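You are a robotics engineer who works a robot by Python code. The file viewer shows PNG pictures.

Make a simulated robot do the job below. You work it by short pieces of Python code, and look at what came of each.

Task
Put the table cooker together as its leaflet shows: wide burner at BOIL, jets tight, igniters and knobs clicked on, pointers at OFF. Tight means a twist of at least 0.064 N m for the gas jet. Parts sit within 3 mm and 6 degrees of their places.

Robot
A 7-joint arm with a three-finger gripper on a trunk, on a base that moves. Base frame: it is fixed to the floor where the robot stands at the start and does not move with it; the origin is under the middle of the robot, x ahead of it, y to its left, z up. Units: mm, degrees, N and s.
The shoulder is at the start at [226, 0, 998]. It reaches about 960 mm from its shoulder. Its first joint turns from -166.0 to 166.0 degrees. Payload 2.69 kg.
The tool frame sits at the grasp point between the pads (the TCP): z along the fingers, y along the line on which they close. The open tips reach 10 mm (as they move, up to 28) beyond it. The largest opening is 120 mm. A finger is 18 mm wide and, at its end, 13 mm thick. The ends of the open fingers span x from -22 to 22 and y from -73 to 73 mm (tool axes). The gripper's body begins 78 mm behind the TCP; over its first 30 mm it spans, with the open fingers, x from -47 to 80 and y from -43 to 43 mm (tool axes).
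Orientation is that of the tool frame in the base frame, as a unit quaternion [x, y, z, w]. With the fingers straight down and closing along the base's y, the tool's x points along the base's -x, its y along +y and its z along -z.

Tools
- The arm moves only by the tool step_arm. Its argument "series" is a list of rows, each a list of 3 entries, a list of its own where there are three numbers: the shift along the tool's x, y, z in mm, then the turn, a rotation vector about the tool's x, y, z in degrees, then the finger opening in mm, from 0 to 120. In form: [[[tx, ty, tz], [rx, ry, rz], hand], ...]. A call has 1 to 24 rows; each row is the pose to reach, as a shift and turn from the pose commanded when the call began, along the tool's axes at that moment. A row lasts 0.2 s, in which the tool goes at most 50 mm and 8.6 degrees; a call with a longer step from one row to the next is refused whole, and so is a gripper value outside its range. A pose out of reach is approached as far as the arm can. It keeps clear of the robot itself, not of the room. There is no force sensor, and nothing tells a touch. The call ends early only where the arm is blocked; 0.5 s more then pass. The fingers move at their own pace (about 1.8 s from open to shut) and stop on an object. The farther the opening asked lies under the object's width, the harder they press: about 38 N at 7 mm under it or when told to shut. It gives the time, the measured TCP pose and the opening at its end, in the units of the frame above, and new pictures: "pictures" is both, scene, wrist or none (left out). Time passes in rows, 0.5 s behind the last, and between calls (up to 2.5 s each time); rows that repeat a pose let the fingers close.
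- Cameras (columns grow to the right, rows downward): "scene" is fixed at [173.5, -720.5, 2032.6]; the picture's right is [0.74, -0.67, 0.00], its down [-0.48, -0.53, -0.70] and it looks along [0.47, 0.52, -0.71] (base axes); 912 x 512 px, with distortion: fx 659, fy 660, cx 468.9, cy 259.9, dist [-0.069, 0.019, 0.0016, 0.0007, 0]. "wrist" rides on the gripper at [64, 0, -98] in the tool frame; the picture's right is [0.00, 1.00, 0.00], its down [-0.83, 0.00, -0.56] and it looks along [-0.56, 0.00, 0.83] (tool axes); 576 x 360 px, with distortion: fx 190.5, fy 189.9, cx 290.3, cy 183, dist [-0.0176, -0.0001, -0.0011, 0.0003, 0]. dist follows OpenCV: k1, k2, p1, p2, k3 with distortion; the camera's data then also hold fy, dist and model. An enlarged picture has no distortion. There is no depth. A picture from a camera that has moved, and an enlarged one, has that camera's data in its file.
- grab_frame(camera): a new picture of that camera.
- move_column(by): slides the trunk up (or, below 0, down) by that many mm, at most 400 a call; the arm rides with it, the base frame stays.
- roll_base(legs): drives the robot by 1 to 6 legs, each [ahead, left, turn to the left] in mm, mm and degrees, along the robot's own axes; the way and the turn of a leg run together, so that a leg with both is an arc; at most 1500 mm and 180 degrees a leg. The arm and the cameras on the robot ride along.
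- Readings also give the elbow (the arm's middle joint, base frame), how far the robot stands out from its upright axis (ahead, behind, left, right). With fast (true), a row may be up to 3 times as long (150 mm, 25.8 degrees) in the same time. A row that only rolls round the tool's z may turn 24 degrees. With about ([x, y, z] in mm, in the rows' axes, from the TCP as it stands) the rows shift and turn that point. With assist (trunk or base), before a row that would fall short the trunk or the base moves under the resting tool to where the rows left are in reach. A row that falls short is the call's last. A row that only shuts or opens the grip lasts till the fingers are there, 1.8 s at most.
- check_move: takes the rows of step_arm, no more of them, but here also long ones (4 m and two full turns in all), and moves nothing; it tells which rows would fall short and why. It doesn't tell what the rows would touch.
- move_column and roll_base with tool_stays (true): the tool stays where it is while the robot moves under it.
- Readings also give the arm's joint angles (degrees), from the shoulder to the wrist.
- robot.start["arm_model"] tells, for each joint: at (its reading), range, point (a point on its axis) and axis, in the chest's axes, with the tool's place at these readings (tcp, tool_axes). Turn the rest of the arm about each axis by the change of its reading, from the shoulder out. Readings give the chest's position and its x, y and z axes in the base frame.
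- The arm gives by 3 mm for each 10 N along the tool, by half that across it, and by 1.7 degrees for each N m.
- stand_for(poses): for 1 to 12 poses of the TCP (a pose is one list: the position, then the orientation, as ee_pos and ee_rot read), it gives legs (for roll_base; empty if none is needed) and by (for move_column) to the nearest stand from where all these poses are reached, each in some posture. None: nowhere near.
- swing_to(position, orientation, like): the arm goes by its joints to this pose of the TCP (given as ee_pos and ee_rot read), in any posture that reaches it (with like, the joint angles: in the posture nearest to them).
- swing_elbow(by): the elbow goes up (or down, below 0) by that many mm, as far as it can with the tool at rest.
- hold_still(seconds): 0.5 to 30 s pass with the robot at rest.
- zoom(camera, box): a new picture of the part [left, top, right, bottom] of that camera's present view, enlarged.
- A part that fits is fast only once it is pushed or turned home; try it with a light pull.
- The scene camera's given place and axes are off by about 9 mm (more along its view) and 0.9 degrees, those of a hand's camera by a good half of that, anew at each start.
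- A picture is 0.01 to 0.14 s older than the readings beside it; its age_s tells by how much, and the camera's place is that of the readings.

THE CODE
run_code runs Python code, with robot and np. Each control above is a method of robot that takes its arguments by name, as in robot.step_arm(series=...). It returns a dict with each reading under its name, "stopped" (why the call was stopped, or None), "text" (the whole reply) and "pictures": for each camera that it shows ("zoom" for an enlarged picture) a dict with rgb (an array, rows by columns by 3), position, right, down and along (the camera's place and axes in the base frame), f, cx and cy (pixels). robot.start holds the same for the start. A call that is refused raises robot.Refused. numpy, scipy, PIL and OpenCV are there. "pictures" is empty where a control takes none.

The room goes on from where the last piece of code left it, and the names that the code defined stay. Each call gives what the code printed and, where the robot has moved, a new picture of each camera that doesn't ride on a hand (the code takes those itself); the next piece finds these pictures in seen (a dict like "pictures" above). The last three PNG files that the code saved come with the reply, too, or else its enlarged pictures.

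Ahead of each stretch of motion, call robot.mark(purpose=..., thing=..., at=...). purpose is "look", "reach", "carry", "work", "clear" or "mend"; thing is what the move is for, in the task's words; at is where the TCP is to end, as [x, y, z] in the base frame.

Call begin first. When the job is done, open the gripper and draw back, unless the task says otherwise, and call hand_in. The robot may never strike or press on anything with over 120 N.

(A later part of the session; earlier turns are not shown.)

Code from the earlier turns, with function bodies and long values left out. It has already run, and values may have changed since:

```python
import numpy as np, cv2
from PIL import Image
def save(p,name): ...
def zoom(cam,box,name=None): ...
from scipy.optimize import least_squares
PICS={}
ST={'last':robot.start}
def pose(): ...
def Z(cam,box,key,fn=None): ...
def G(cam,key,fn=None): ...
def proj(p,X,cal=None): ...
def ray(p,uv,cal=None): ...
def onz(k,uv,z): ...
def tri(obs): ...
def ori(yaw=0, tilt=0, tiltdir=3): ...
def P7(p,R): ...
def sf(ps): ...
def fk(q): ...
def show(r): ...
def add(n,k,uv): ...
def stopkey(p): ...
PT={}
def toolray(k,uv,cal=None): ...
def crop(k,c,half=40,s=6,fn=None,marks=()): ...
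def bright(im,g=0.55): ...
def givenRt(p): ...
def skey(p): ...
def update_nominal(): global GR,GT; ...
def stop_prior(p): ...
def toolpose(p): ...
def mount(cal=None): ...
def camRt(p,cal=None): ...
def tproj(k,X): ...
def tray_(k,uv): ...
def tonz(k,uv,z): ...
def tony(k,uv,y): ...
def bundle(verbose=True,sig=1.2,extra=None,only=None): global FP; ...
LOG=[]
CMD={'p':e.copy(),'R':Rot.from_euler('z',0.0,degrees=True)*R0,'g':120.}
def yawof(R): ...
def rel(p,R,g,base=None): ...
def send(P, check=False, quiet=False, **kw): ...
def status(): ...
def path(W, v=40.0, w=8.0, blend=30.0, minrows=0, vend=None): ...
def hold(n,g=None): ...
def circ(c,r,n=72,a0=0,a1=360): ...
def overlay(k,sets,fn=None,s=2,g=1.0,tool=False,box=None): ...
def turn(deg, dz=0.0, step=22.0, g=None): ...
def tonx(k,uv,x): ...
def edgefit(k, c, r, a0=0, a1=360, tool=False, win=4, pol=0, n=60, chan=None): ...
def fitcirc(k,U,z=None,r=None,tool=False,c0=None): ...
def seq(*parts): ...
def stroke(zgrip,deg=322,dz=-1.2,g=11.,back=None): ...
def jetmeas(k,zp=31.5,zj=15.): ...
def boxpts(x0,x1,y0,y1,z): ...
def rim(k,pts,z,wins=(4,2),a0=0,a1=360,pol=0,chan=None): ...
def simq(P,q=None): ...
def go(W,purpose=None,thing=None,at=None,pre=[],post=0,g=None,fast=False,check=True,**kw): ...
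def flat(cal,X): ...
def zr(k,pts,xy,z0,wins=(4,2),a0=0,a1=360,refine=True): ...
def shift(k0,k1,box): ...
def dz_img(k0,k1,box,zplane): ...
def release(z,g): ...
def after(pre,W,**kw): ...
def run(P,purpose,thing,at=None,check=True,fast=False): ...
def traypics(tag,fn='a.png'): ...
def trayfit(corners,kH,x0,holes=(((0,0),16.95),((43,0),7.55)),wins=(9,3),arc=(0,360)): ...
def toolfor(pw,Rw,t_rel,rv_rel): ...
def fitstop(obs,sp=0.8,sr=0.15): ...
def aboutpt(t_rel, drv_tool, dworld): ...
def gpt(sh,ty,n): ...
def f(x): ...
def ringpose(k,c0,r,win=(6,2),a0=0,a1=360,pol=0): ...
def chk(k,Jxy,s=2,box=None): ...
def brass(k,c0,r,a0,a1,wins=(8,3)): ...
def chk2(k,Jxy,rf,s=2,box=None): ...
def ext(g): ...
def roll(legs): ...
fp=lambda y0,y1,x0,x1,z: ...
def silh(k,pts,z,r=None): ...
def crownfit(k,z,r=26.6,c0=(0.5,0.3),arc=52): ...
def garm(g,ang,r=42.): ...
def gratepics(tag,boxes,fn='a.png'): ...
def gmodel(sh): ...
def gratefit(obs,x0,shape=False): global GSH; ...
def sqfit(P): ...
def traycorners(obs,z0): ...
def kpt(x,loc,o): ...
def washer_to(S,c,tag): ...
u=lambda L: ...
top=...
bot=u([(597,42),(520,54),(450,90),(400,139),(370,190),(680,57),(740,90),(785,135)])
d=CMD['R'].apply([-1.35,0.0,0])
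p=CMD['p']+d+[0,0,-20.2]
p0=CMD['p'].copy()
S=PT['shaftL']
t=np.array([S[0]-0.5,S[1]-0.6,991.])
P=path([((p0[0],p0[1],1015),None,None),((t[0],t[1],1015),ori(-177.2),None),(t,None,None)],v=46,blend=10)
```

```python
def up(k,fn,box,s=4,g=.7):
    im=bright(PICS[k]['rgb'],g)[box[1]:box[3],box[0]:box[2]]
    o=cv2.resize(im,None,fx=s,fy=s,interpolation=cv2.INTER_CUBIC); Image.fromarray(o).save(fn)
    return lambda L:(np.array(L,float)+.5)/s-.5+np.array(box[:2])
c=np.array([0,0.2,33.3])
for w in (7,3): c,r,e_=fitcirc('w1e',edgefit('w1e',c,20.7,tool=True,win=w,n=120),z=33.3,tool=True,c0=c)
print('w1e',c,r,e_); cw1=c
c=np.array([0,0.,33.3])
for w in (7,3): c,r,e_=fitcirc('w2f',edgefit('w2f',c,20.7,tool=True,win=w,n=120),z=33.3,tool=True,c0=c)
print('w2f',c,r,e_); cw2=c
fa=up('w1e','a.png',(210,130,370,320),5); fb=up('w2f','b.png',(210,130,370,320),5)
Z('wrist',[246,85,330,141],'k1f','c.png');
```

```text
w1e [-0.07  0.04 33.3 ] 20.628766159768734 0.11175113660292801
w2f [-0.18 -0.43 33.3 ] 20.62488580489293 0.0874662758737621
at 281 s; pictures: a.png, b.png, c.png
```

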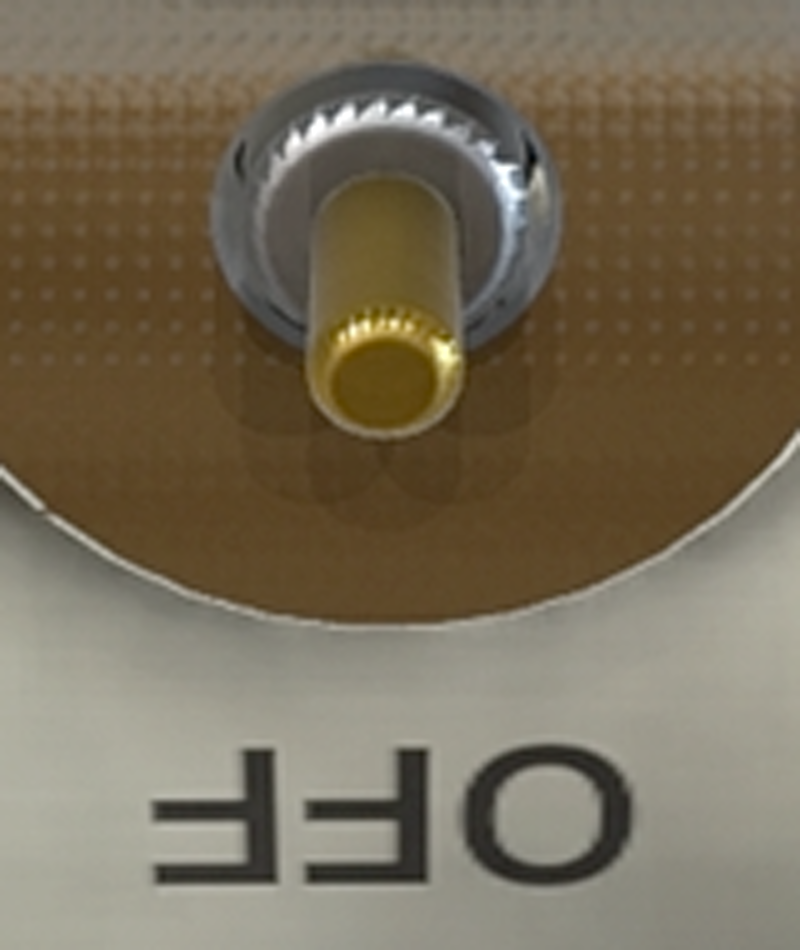

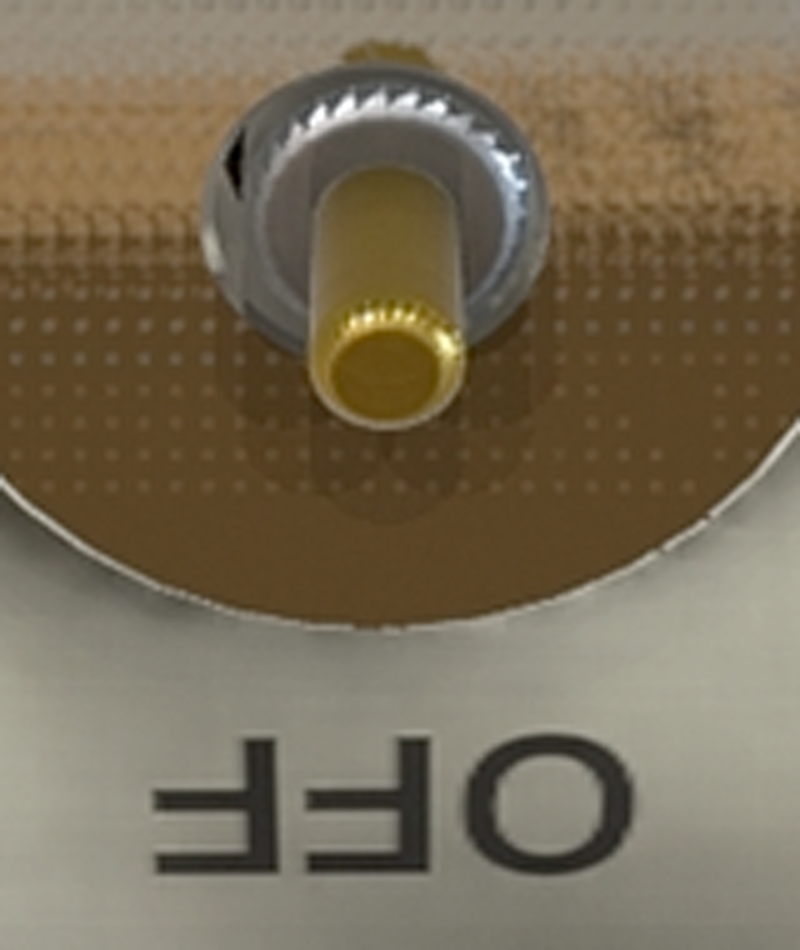

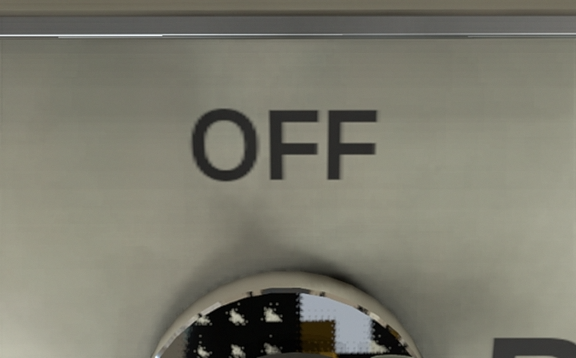

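```python
print('shaft1',tonz('w1e',fa([(384,382)]),21.0), 'base front',tonz('w1e',fa([(385,174)]),32.6))
print('shaft2',tonz('w2f',fb([(386,374)]),21.0), 'base front',tonz('w2f',fb([(387,166)]),32.6))
Fa=tonz('w1e',fa([(152,882),(278,884),(429,884),(429,749),(276,749),(547,815)]),41.3); print(Fa.round(2))
Fb=tonz('w2f',fb([(154,872),(279,873),(431,873),(431,738),(277,738),(550,805)]),41.3); print(Fb.round(2))
fc=up('k1f','a.png',(180,95,390,195),5)
top=u([(590,339),(520,346),(450,373),(400,409),(360,452),(335,490),(660,345)])
bot=u([(590,257),(520,265),(450,293),(400,330),(360,380),(335,430),(680,271)])
for z in (28,29,30): print('ktop',fitcirc('k1d',top,z=z,r=17,tool=True,c0=[0,0]))
for z in (40,41,42): print('kbot',fitcirc('k1d',bot,z=z,r=17,tool=True,c0=[0,0]))
print(tonz('k1d',u([(565,489),(612,489),(567,686),(611,686)]),15).round(2))
wt=u([(270,400),(276,350),(300,290),(320,258),(380,200),(440,156),(500,134),(570,126),(650,135),(720,163),(790,210),(280,470)])
for z in (57,58,59): print('wash',fitcirc('k1d',wt,z=z,tool=True,c0=[0,0]))
print(toolpose(PICS['k1d'])[0])
```

```text
shaft1 [[-0.86  0.16 21.  ]] base front [[ 1.98  0.23 32.6 ]]
shaft2 [[-0.51  0.24 21.  ]] base front [[ 2.34  0.31 32.6 ]]
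[[-41.72 -11.31  41.3 ]
 [-41.87  -5.1   41.3 ]
 [-41.89   2.34  41.3 ]
 [-33.59   2.29  41.3 ]
 [-33.57  -5.05  41.3 ]
 [-37.61   8.05  41.3 ]]
[[-41.09 -11.18  41.3 ]
 [-41.17  -5.04  41.3 ]
 [-41.2    2.43  41.3 ]
 [-32.93   2.39  41.3 ]
 [-32.91  -4.99  41.3 ]
 [-37.     8.18  41.3 ]]
ktop (array([ 0.86,  0.45, 28.  ]), 17, np.float64(0.06554856817538379))
ktop (array([ 0.45,  0.38, 29.  ]), 17, np.float64(0.06573290352420003))
ktop (array([ 0.03,  0.31, 30.  ]), 17, np.float64(0.05288861204671491))
kbot (array([ 0.95,  0.12, 40.  ]), 17, np.float64(0.07177971431481112))
kbot (array([ 0.56,  0.05, 41.  ]), 17, np.float64(0.05803270181015563))
kbot (array([ 0.18, -0.02, 42.  ]), 17, np.float64(0.04354462903292955))
[[15.16 -1.4  15.  ]
 [15.16  0.97 15.  ]
 [ 3.59 -1.4  15.  ]
 [ 3.59  0.94 15.  ]]
wash (array([-0.67, -1.19, 57.  ]), np.float64(20.81837057350457), np.float64(0.08480482951241619))
wash (array([-1.13, -1.2 , 58.  ]), np.float64(20.954135580628478), np.float64(0.08530728260720011))
wash (array([-1.58, -1.21, 59.  ]), np.float64(21.089899820886743), np.float64(0.08580973015401305))
[713.27 375.75 990.83]
at 281 s; pictures: a.png
```

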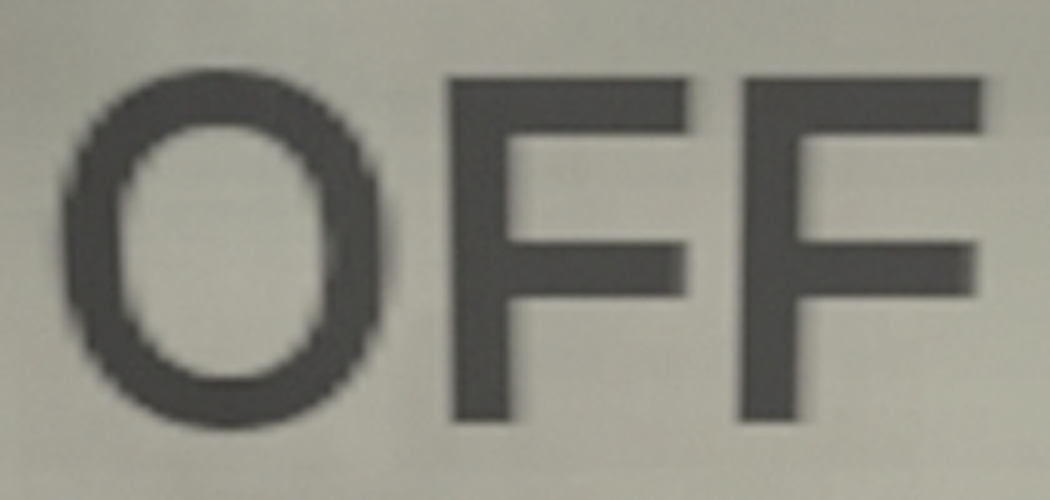

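```python
relA=Fa[:,:2]-[-0.9,0.2]; relB=Fb[:,:2]-[-0.55,0.27]; LAB=-(relA+relB)/2; print(relA.round(2),relB.round(2))
for z in (65,66,67):
    Fc=tonz('k1f',fc([(983,77),(741,77),(448,77),(452,423),(739,423),(223,250)]),z); print(z,(Fc[:,:2]-LAB).round(2).tolist(),(Fc[:,:2]-LAB).mean(0))
```

```text
[[-40.82 -11.51]
 [-40.97  -5.3 ]
 [-40.99   2.14]
 [-32.69   2.09]
 [-32.67  -5.25]
 [-36.71   7.85]] [[-40.54 -11.45]
 [-40.62  -5.31]
 [-40.65   2.16]
 [-32.38   2.12]
 [-32.36  -5.26]
 [-36.45   7.91]]
65 [[-0.78, -1.42], [-0.89, -1.28], [-0.91, -1.13], [-0.94, -1.19], [-0.92, -1.18], [-0.76, -1.15]] [-0.87 -1.22]
66 [[-0.96, -1.36], [-1.08, -1.26], [-1.1, -1.15], [-1.18, -1.22], [-1.16, -1.16], [-0.97, -1.2]] [-1.07 -1.22]
67 [[-1.15, -1.29], [-1.26, -1.23], [-1.28, -1.17], [-1.41, -1.24], [-1.39, -1.13], [-1.18, -1.26]] [-1.28 -1.22]
at 281 s; pictures: none, as the robot has not moved
```

```python
p=CMD['p']+CMD['R'].apply([-1.47,-1.0,0])
P=path([(p+[0,0,-2],None,None),(p+[0,0,-9],None,None)],v=4,blend=1)
run(P,'carry','knob',[p[0],p[1],975],check=False)
Z('wrist',[246,85,330,141],'k1g'); Z('wrist',[246,120,330,176],'k1h')
Image.fromarray(cv2.resize(bright(PICS['k1h']['rgb'],.6),None,fx=2,fy=2,interpolation=cv2.INTER_CUBIC)).save('a.png')
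def labpose(k,zg,ref='k1f',zref=66.,cref=(-1.07,-1.22)):
    # fit shaft x,y and label depth in tool frame by warping the label
    xs=np.arange(29,45,.1); ys=np.arange(-16,16,.1); X,Y=np.meshgrid(xs,ys,indexing='ij')
    def samp(k,c,z,a=0):
        ca,sa=np.cos(np.radians(a)),np.sin(np.radians(a))
        U=tproj(k,np.stack([c[0]+ca*X-sa*Y,c[1]+sa*X+ca*Y,np.full_like(X,z)],-1).reshape(-1,3)).reshape(*X.shape,2).astype(np.float32)
        im=cv2.GaussianBlur(PICS[k]['rgb'].astype(np.float32).mean(2),(0,0),1.5); o=cv2.remap(im,U[...,0],U[...,1],cv2.INTER_LINEAR)
        o=o/cv2.GaussianBlur(cv2.dilate(o,np.ones((41,41))),(0,0),10); return (o-o.mean())/o.std()
    T=samp(ref,cref,zref); best=None
    for x0 in np.arange(-3,3.1,1):
        for y0 in np.arange(-3,3.1,1):
            v=((samp(k,(x0,y0),zg)-T)**2).mean()
            if best is None or v<best[0]: best=(v,x0,y0)
    s=least_squares(lambda x:(samp(k,x[:2]-10,x[2],x[3]-10)-T).ravel(),[best[1]+10,best[2]+10,zg,10],diff_step=[.005,.005,.003,.01])
    return (s.x-[10,10,0,10]).round(2),round(float((s.fun**2).mean()),3)
print(labpose('k1g',57))
```

```text
t 282.2 cmd [710.55 377.26 982.  ] yaw -177.2 err [ 1.45  0.64 -0.3 ] [-0.11 -0.    0.06] grip 9.9 q [-2.4, 113.3, -77.1, 98.2, -64.9, 98.6, 102.1] elbow [771.2, 27.6, 1149.6] chest [346.6, -19.5, 999.7]
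(array([ 0.37,  0.53, 57.05,  0.09]), 0.005)
at 282 s; pictures: scene, a.png
```

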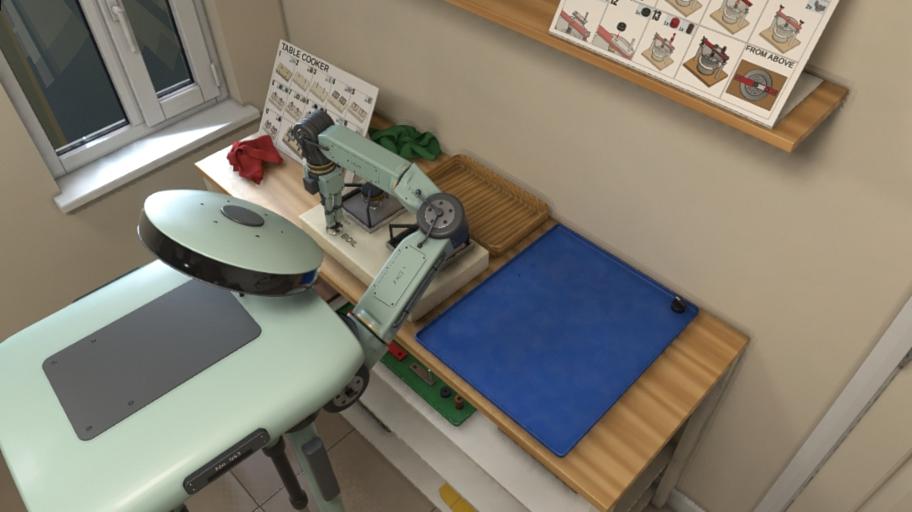

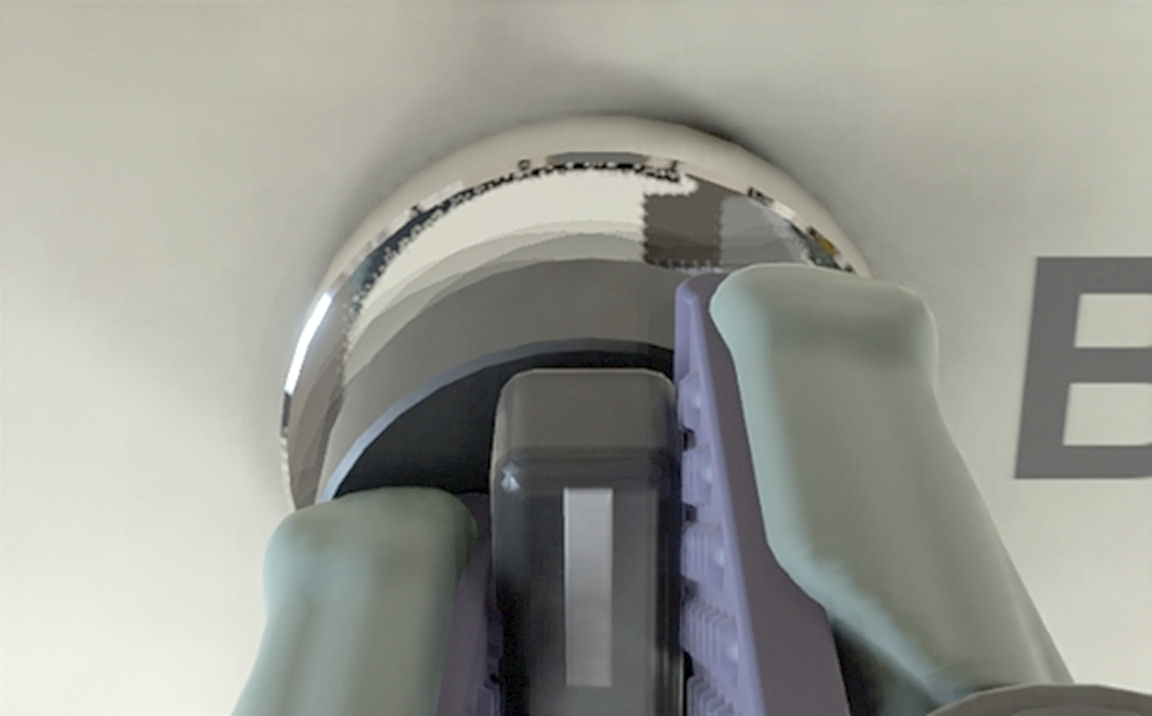

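```python
p=CMD['p']+CMD['R'].apply([0,0.55,0])
P=path([(p+[0,0,-2],None,None),(p+[0,0,-12],None,None)],v=4,blend=1)
run(P,'work','knob',check=False)
Z('wrist',[246,85,330,141],'k1i'); Z('wrist',[246,120,330,176],'k1j')
Image.fromarray(cv2.resize(bright(PICS['k1j']['rgb'],.6),None,fx=2,fy=2,interpolation=cv2.INTER_CUBIC)).save('a.png')
print(labpose('k1i',49), 'free would be',57.05-12)
print('knob in hand',shift('k1h','k1j',(250,170,330,350)))
Z('scene',[315,208,357,240],'k1s2','c.png');
```

```text
t 283.3 cmd [710.58 376.71 970.  ] yaw -177.2 err [ 2.32 -0.61  3.3 ] [ 0.   -0.11  0.06] grip 9.9 q [-2.1, 112.7, -77.7, 99.1, -65.5, 97.7, 102.4] elbow [775.5, 25.5, 1146.1] chest [346.1, -20.4, 999.3]
(array([ 0.26, -0.04, 49.22,  0.05]), 0.012) free would be 45.05
knob in hand (array([ 0.17, -0.07], dtype=float32), 0.9936085939407349)
at 283 s; pictures: scene, a.png, c.png
```

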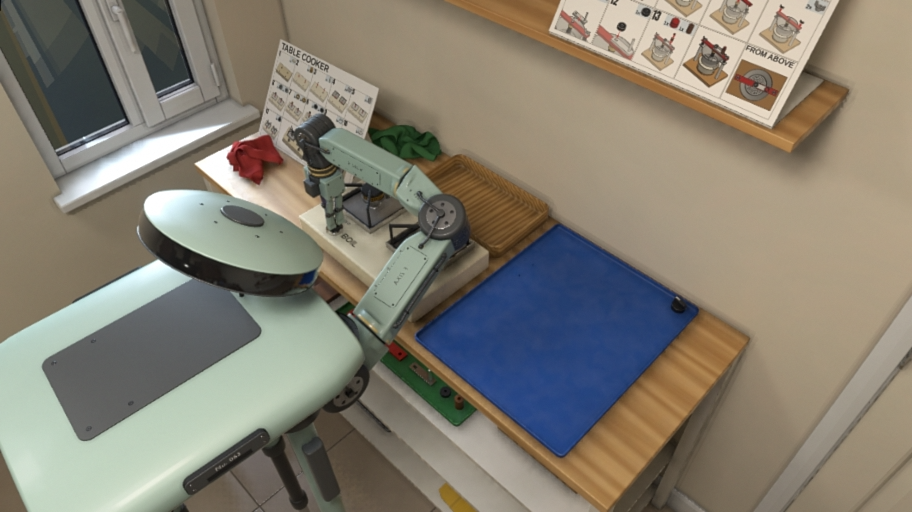

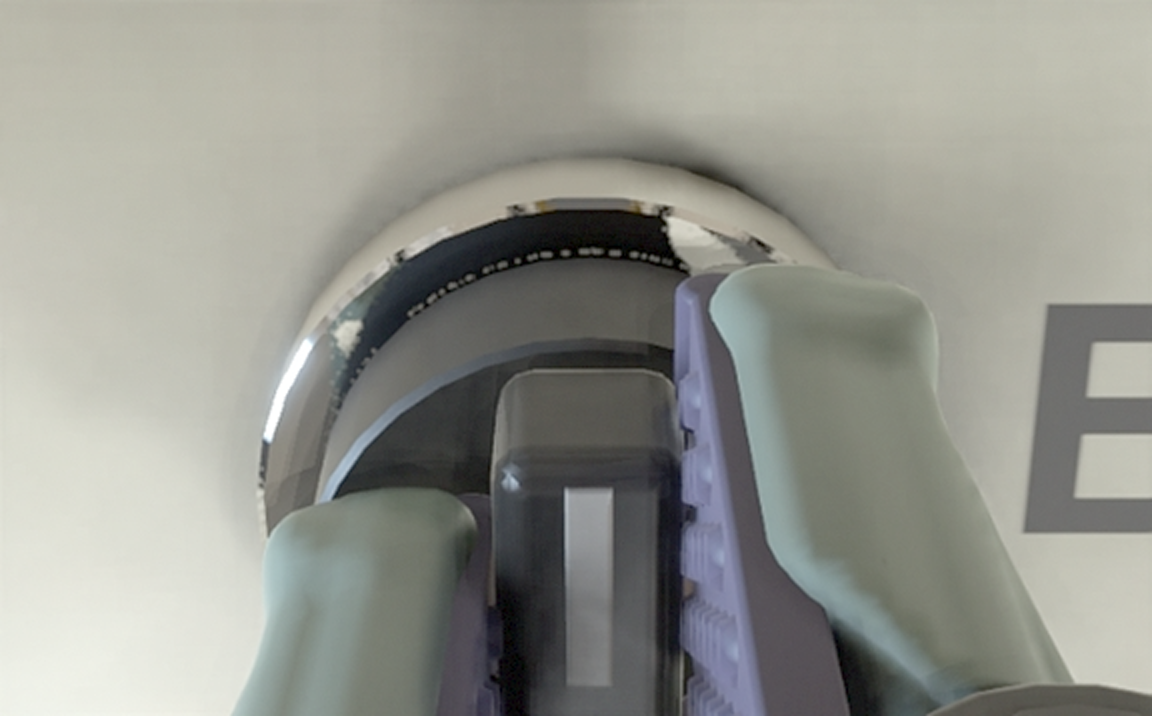

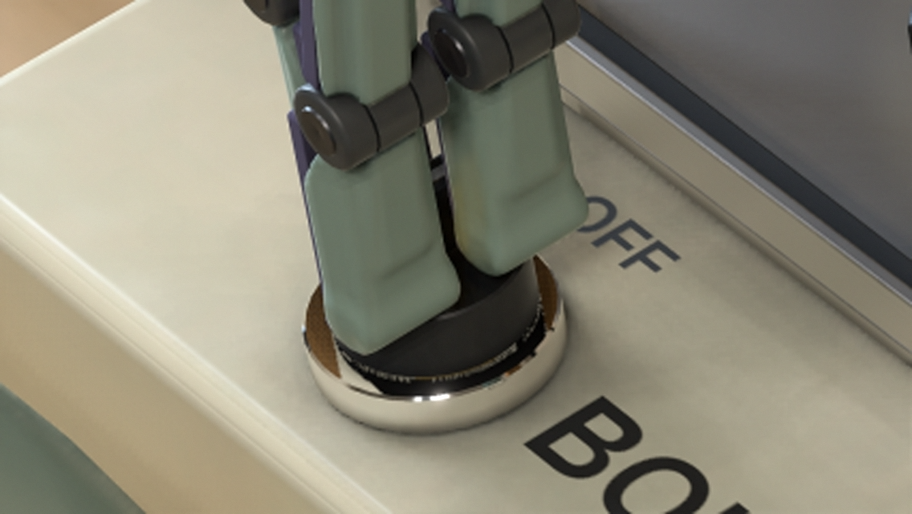

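```python
p=CMD['p'].copy(); p[2]=976.3
run(path([(p,None,None)],v=3),'work','knob',check=False)
Z('wrist',[246,85,330,141],'k1k'); Z('wrist',[246,120,330,176],'k1l')
Image.fromarray(cv2.resize(bright(PICS['k1l']['rgb'],.6),None,fx=2,fy=2,interpolation=cv2.INTER_CUBIC)).save('a.png')
print(labpose('k1k',50), 'free would be',57.05-5.7)
print('knob in hand',shift('k1h','k1l',(250,170,330,350)))
```

```text
t 284.1 cmd [710.58 376.71 976.3 ] yaw -177.2 err [ 2.42 -0.61 -3.  ] [-0.11 -0.    0.06] grip 9.9 q [-2.1, 112.8, -77.6, 99.1, -65.3, 97.8, 102.4] elbow [775.9, 25.6, 1147.6] chest [346.5, -20.0, 998.8]
(array([ 0.26, -0.05, 49.19,  0.05]), 0.012) free would be 51.349999999999994
knob in hand (array([ 0.29, -0.17], dtype=float32), 0.9910803437232971)
at 284 s; pictures: scene, a.png
```

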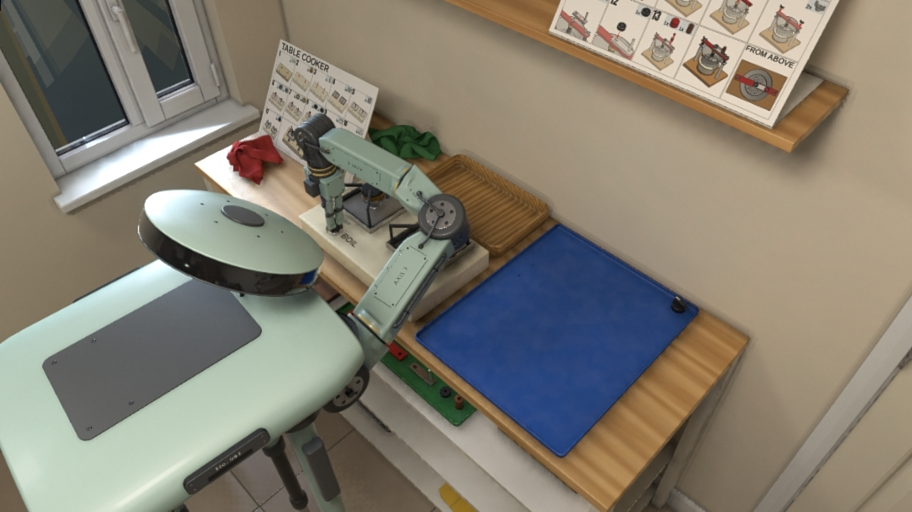

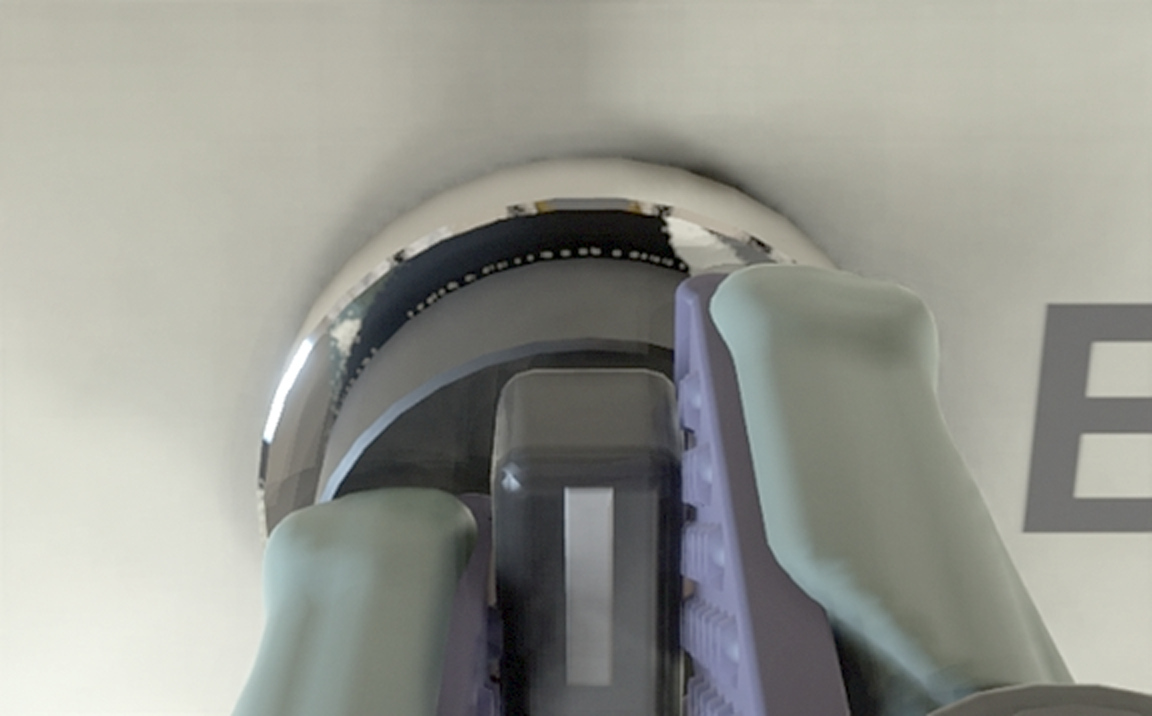

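```python
Z('scene',[255,100,395,245],'gs')
e,Re=toolpose(PICS['k1k'])
def boxpts(x0,x1,y0,y1,z0,z1,n=12):
    L=[]
    for t in np.linspace(0,1,n):
        for a in(0,1):
            for b in(0,1):
                L+=[(x0+t*(x1-x0),(y0,y1)[a],(z0,z1)[b]),((x0,x1)[a],y0+t*(y1-y0),(z0,z1)[b]),((x0,x1)[a],(y0,y1)[b],z0+t*(z1-z0))]
    return np.array(L)
overlay('gs',[e+Re.apply(boxpts(-47,80,-43,43,-108,-78))],'a.png',s=2,g=.8)
Z('scene',[650,280,722,330],'k2s')
K2=np.array([1179.4,-316.6,889.2]); h=np.radians(82.1); d=np.array([np.cos(h),np.sin(h),0]); n_=np.array([-d[1],d[0],0])
bar=np.array([K2+a*d+b*n_ for a in np.linspace(-15,15,9) for b in(-5,5)])
overlay('k2s',[bar,circ([K2[0],K2[1],875.3],17),circ([K2[0],K2[1],863.3],17)],'b.png',s=1,g=.7)
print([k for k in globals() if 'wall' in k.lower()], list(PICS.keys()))
```

```text
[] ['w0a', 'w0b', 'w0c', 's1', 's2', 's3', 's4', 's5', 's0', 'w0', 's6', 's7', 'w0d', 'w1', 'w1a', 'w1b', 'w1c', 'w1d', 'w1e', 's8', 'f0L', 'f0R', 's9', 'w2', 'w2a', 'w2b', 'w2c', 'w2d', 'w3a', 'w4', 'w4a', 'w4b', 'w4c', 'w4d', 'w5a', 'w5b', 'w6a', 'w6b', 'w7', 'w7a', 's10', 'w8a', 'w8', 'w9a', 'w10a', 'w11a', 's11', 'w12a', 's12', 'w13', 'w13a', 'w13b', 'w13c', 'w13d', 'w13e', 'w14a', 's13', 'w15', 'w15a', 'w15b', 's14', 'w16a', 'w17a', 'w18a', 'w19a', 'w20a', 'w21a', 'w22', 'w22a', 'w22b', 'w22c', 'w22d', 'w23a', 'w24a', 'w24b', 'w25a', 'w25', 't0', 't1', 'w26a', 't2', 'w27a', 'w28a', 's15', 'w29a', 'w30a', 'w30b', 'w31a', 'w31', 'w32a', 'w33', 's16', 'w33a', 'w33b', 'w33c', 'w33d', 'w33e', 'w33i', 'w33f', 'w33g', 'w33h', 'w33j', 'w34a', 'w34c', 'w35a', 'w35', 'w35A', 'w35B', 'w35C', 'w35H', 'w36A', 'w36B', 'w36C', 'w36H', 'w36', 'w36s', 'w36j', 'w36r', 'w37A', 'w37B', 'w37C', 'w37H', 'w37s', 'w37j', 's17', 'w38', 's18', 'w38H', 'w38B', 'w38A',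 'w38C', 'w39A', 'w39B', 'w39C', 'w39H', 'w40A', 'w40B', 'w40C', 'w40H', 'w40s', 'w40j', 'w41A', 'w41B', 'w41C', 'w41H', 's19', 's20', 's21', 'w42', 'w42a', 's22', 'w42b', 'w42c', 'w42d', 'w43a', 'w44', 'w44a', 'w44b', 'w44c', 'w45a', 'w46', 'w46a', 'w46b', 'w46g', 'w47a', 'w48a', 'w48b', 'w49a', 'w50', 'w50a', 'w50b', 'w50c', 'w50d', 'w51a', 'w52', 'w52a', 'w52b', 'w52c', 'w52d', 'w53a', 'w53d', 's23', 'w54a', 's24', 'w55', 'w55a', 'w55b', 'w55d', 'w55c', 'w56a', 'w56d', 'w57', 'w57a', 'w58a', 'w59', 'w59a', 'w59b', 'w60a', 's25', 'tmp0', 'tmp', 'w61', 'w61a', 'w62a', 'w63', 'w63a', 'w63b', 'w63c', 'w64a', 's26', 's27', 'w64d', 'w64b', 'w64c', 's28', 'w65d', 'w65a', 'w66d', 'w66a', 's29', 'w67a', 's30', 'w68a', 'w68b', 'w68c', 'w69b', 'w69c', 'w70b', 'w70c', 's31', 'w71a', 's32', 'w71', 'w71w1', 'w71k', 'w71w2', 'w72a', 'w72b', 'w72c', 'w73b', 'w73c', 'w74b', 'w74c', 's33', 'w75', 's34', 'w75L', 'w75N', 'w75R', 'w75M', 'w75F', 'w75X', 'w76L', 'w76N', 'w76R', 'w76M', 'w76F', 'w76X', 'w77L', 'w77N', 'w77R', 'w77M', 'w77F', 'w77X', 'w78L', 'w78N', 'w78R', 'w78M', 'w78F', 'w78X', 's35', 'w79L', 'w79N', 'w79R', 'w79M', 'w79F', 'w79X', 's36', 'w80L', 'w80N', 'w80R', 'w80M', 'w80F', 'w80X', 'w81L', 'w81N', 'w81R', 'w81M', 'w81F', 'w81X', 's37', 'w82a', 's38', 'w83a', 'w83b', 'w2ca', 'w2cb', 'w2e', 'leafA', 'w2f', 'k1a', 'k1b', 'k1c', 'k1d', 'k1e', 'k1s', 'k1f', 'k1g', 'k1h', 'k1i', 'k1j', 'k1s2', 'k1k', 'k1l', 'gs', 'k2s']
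at 284 s; pictures: a.png, b.png
```

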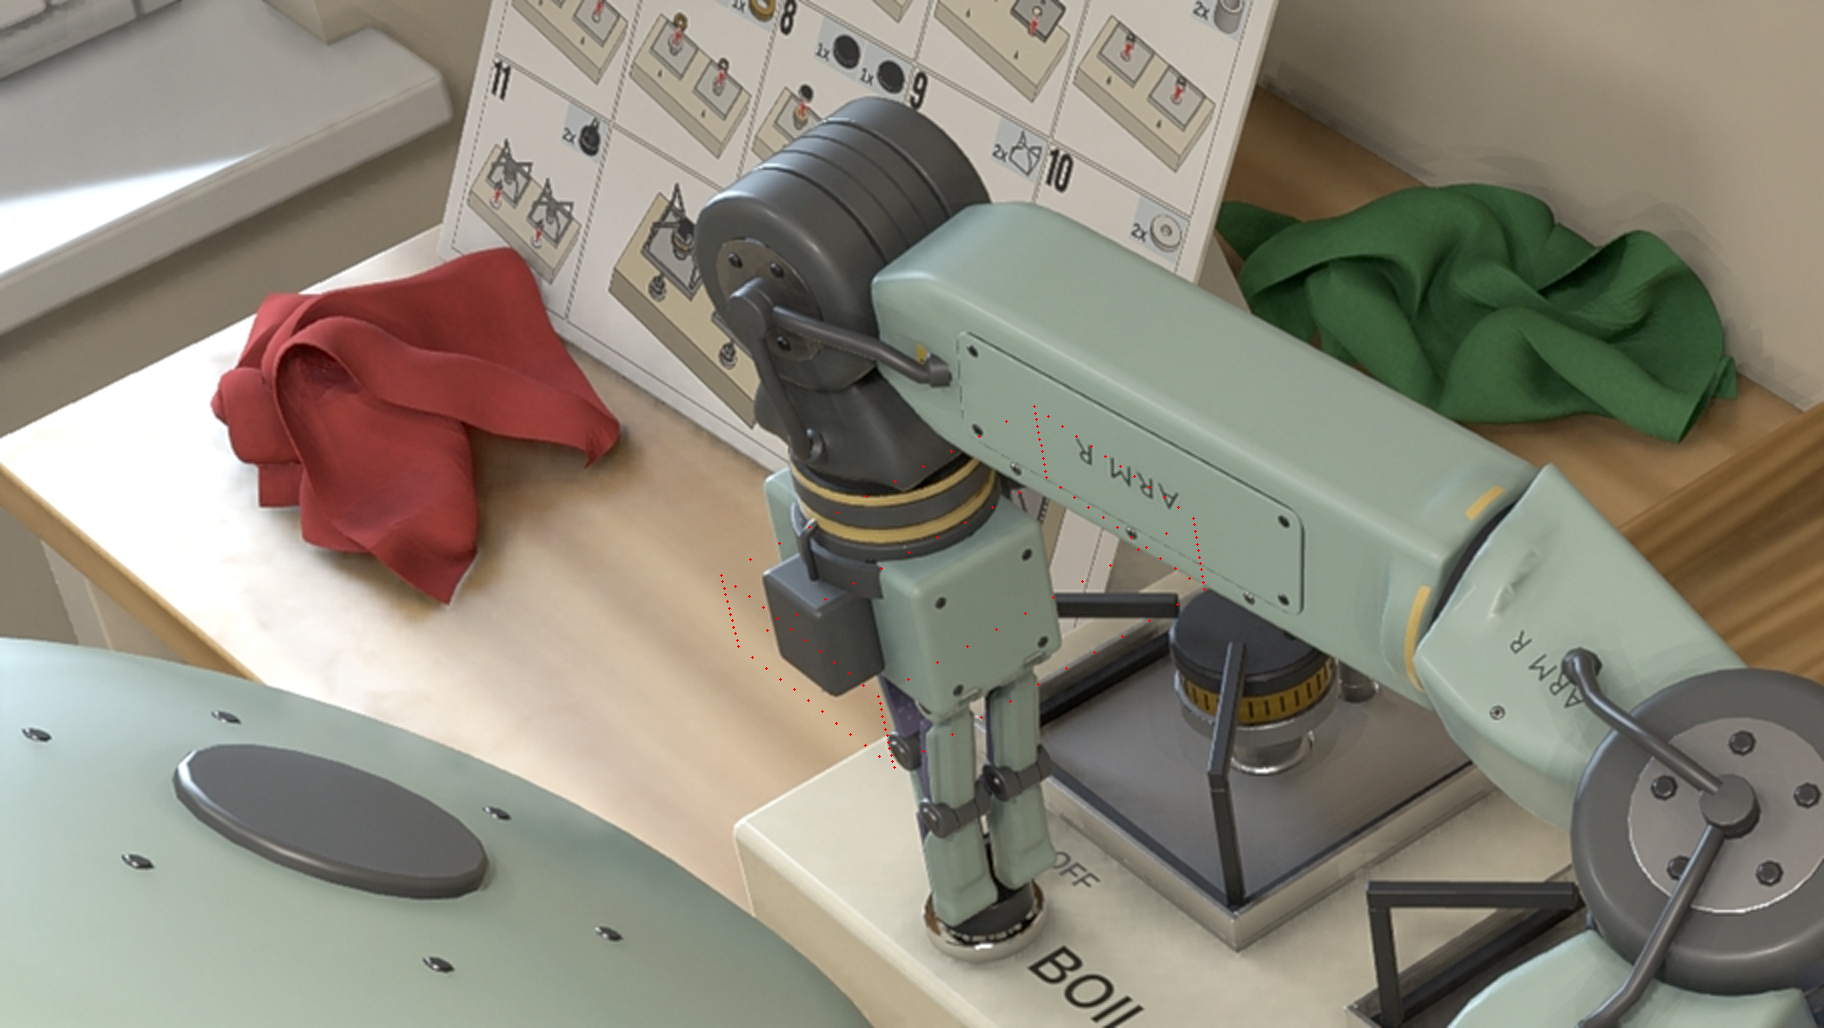

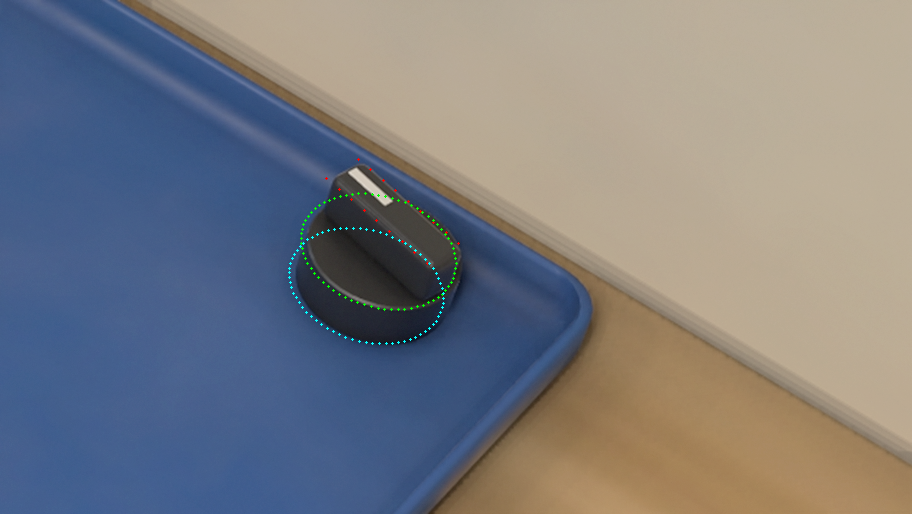

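```python
print(onz('k2s',np.array([(165,0),(560,250),(912,470)],float),860.).round(1))
print('mark',onz('k2s',np.array([(352.5,171),(389.5,203.5)],float),889.2).round(1))
R2=ori(-97.9,7,-7.9); print(R2.as_matrix().round(3))
Kd=np.array([1180.0,-316.9,875.3]); pg=Kd-R2.apply([0,0,31]); print(pg)
nw=np.array([np.cos(np.radians(2.8)),np.sin(np.radians(2.8)),0])
for q in [(27,43,-78),(80,21,-78),(22,40,-20),(0,60,-240)]:
    print(q,((pg+R2.apply(q)-Kd)@nw).round(1))
print(robot.stand_for(poses=[[*pg,*R2.as_quat()],[722.9,166.9,974,*ori(-177.2).as_quat()],[722.9,166.9,1015,*ori(-177.2).as_quat()]])['text'])
wr=pg-R2.apply([0,0,1])*0
t,Rm,J=fk(np.array(ST['last']['joint angles'])); print([j.round(0) for j in J], t)
print([ (l[4]['robot x, y, heading'],l[0].round(0)) for l in LOG if l[0][0]>1140][::3])
```

```text
[[1220.4 -231.9  860. ]
 [1223.6 -339.1  860. ]
 [1226.9 -428.2  860. ]]
mark [[1182.6 -303.8  889.2]
 [1180.7 -315.   889.2]]
[[ 0.14  0.98  0.12]
 [ 0.99 -0.14 -0.02]
 [-0.    0.12 -0.99]]
[1176.26 -316.38  906.07]
(27, 43, -78) 33.9
(80, 21, -78) 22.3
(22, 40, -20) 37.0
(0, 60, -240) 26.1
legs: [[75.0, -150.0, 0.0]]
by: 0.0
[array([100.,   0., 100.]), array([100.,   0.,   0.]), array([199.,   4.,  42.]), array([427.,  46., 147.]), array([429., 163., 177.]), array([364., 397., 209.]), array([364., 397., 139.])] [364.22 396.57 -25.98]
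[([300.9, -22.7, 0.2], array([1157., -137.,  932.])), ([300.8, -22.7, 0.2], array([1162.,  -35.,  900.]))]
at 284 s; pictures: scene
```

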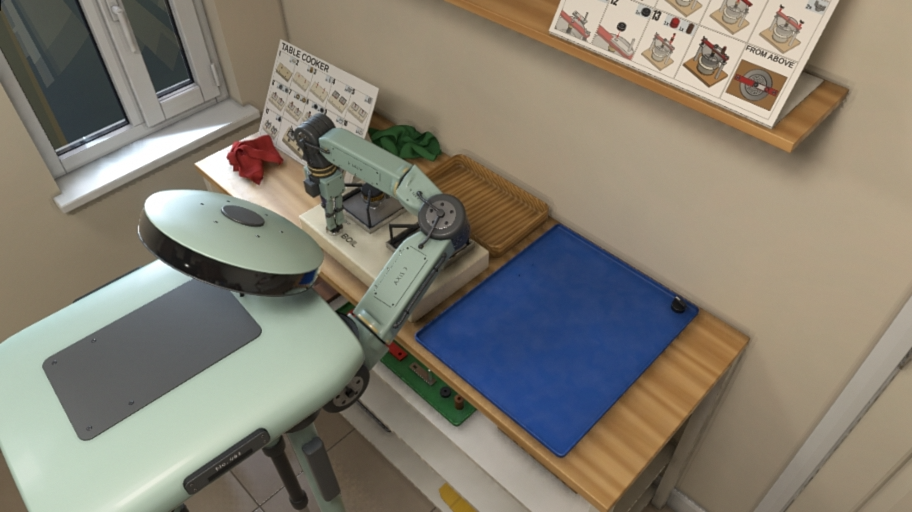

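```python
p0=CMD['p'].copy()
P=release(974.3,22); P=after(P,[((p0[0],p0[1],1060),None,22)],v=40)
run(P,'clear','knob',check=False)
Z('wrist',[246,95,330,151],'k1m')
Image.fromarray(cv2.resize(bright(PICS['k1m']['rgb'],.7),None,fx=2,fy=2,interpolation=cv2.INTER_CUBIC)).save('a.png')
Z('scene',[315,208,357,240],'k1s3','b.png');
e0,R0_=toolpose(PICS['k1m'])
robot.mark(purpose='reach',thing='knob',at=[1176.,-316.,906.])
e1,R1_=roll([[78,-120,0]])
print(e0,e1,e1-e0,yawof(R0_),yawof(R1_))
```

```text
t 286.1 cmd [ 710.58  376.71 1060.  ] yaw -177.2 err [1.22 1.19 0.  ] [ 0.    0.   -0.05] grip 22.6 q [-4.1, 119.2, -73.0, 89.5, -59.8, 105.0, 99.2] elbow [754.8, 35.9, 1184.7] chest [346.3, -20.0, 999.1]
{'stopped': None, 'time': 287.8, 'ee_pos': [787.1, 257.4, 1059.5], 'ee_rot': [1.0, 0.026, 0.0, -0.001], 'grip_width': 22.6, 'joint angles': [-4.1, 119.2, -73.0, 89.5, -59.8, 105.0, 99.2], 'elbow': [830.4, -85.9, 1182.2], 'robot x, y, heading': [300.3, -136.0, -0.2], 'chest position': [425.8, -139.6, 999.8]}
[ 711.06  377.72 1059.63] [ 787.71  258.12 1059.39] [  76.65 -119.6    -0.25] -177.1770061302676 -177.108544956299
at 288 s; pictures: scene, a.png, b.png
```

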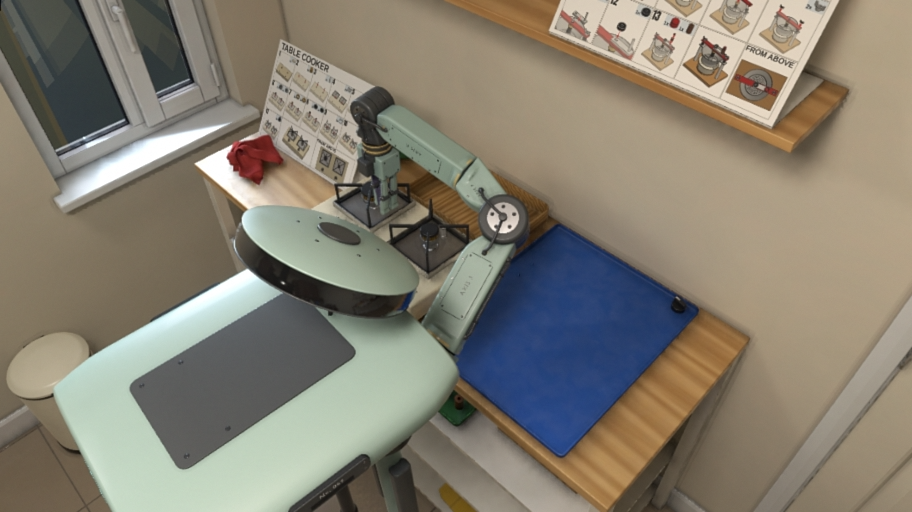

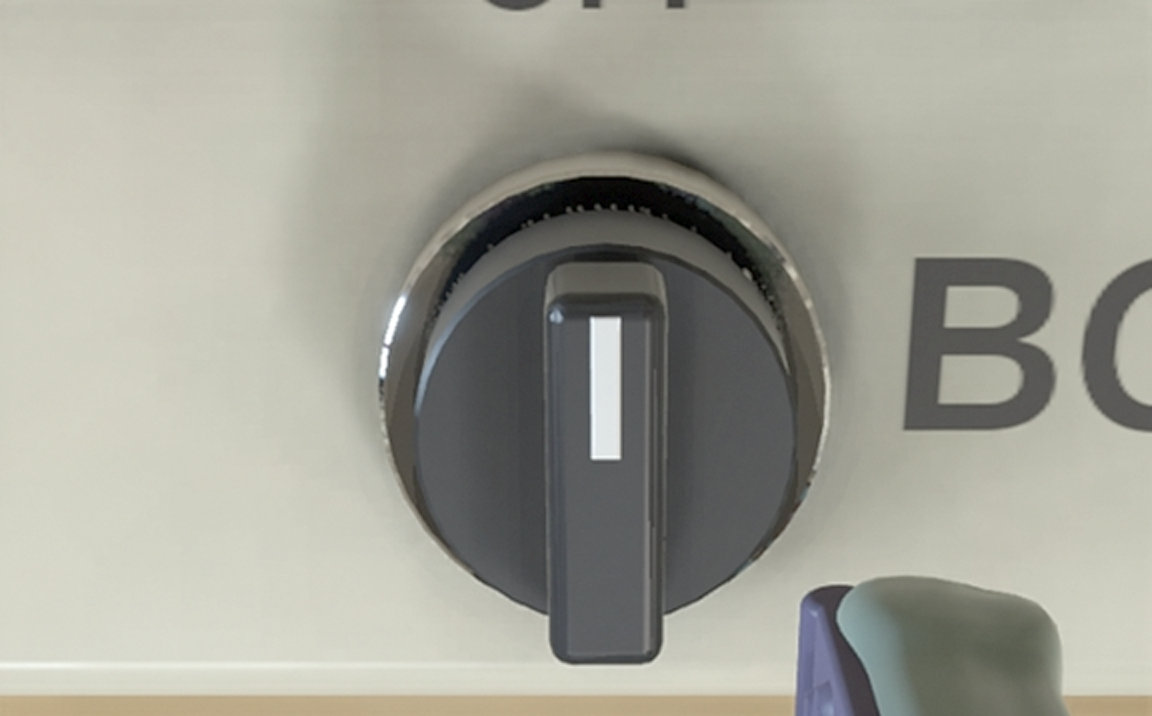

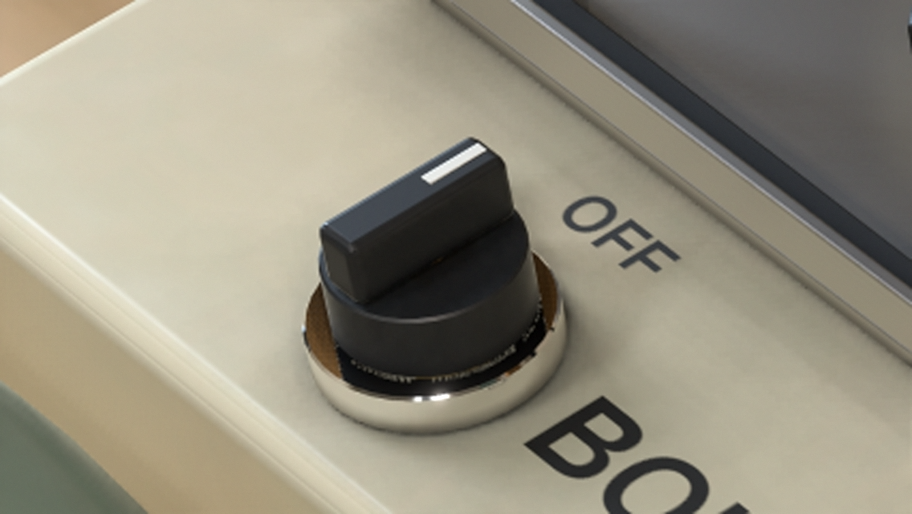

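```python
CMD['p']=CMD['p']+np.array([76.65,-119.6,0.])
R2=ori(-98.5,7,-8.5); pg=Kd-R2.apply([0,0,31]); ph=pg-R2.apply([0,0,21])
P=path([((940,50,1055),ori(-135,4,-8.5),None),((1110,-250,1000),R2,None),(ph-R2.apply([0,0,35]),None,None),(ph,None,None)],v=46,blend=25)
Q=simq(P); print(np.hstack([Q,[p[0] for p in P]])[::2].round(0))
run(P,'reach','knob',pg)
Z('wrist',[246,128,330,184],'k2a')
Image.fromarray(cv2.resize(bright(PICS['k2a']['rgb'],.55),None,fx=2,fy=2,interpolation=cv2.INTER_CUBIC)).save('a.png')
G('wrist','k2b','b.png'); Z('scene',[620,200,780,330],'k2s2','c.png');
```

```text
[[  -2.  119.  -72.   91.  -60.  106.   97.  835.  -95. 1182.  796.  246. 1060.]
 [   8.  115.  -67.   95.  -63.  109.   79.  848. -153. 1163.  843.  182. 1058.]
 [  19.  111.  -63.   98.  -66.  112.   55.  848. -217. 1146.  897.  109. 1056.]
 [  29.  110.  -63.   97.  -69.  112.   29.  832. -276. 1137.  949.   34. 1052.]
 [  38.  107.  -63.   96.  -74.  112.    8.  813. -325. 1119.  993.  -44. 1038.]
 [  44.  104.  -64.   92.  -80.  112.  -14.  796. -359. 1100. 1037. -122. 1023.]
 [  48.  102.  -66.   83.  -85.  110.  -38.  784. -377. 1088. 1082. -200. 1009.]
 [  47.  101.  -70.   70.  -90.  107.  -58.  787. -377. 1079. 1131. -273.  987.]
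 [  44.   98.  -73.   58.  -95.  102.  -68.  804. -363. 1062. 1172. -316.  941.]]
t 292.2 cmd [1173.73 -315.96  926.91] yaw -98.5 err [ 2.27  2.16 -0.01] [-0.19  0.1  -0.21] grip 22.6 q [44.5, 100.9, -81.0, 57.6, -88.4, 97.0, -67.4] elbow [802.9, -363.0, 1076.5] chest [426.2, -140.1, 999.8]
at 292 s; pictures: scene, a.png, b.png, c.png
```

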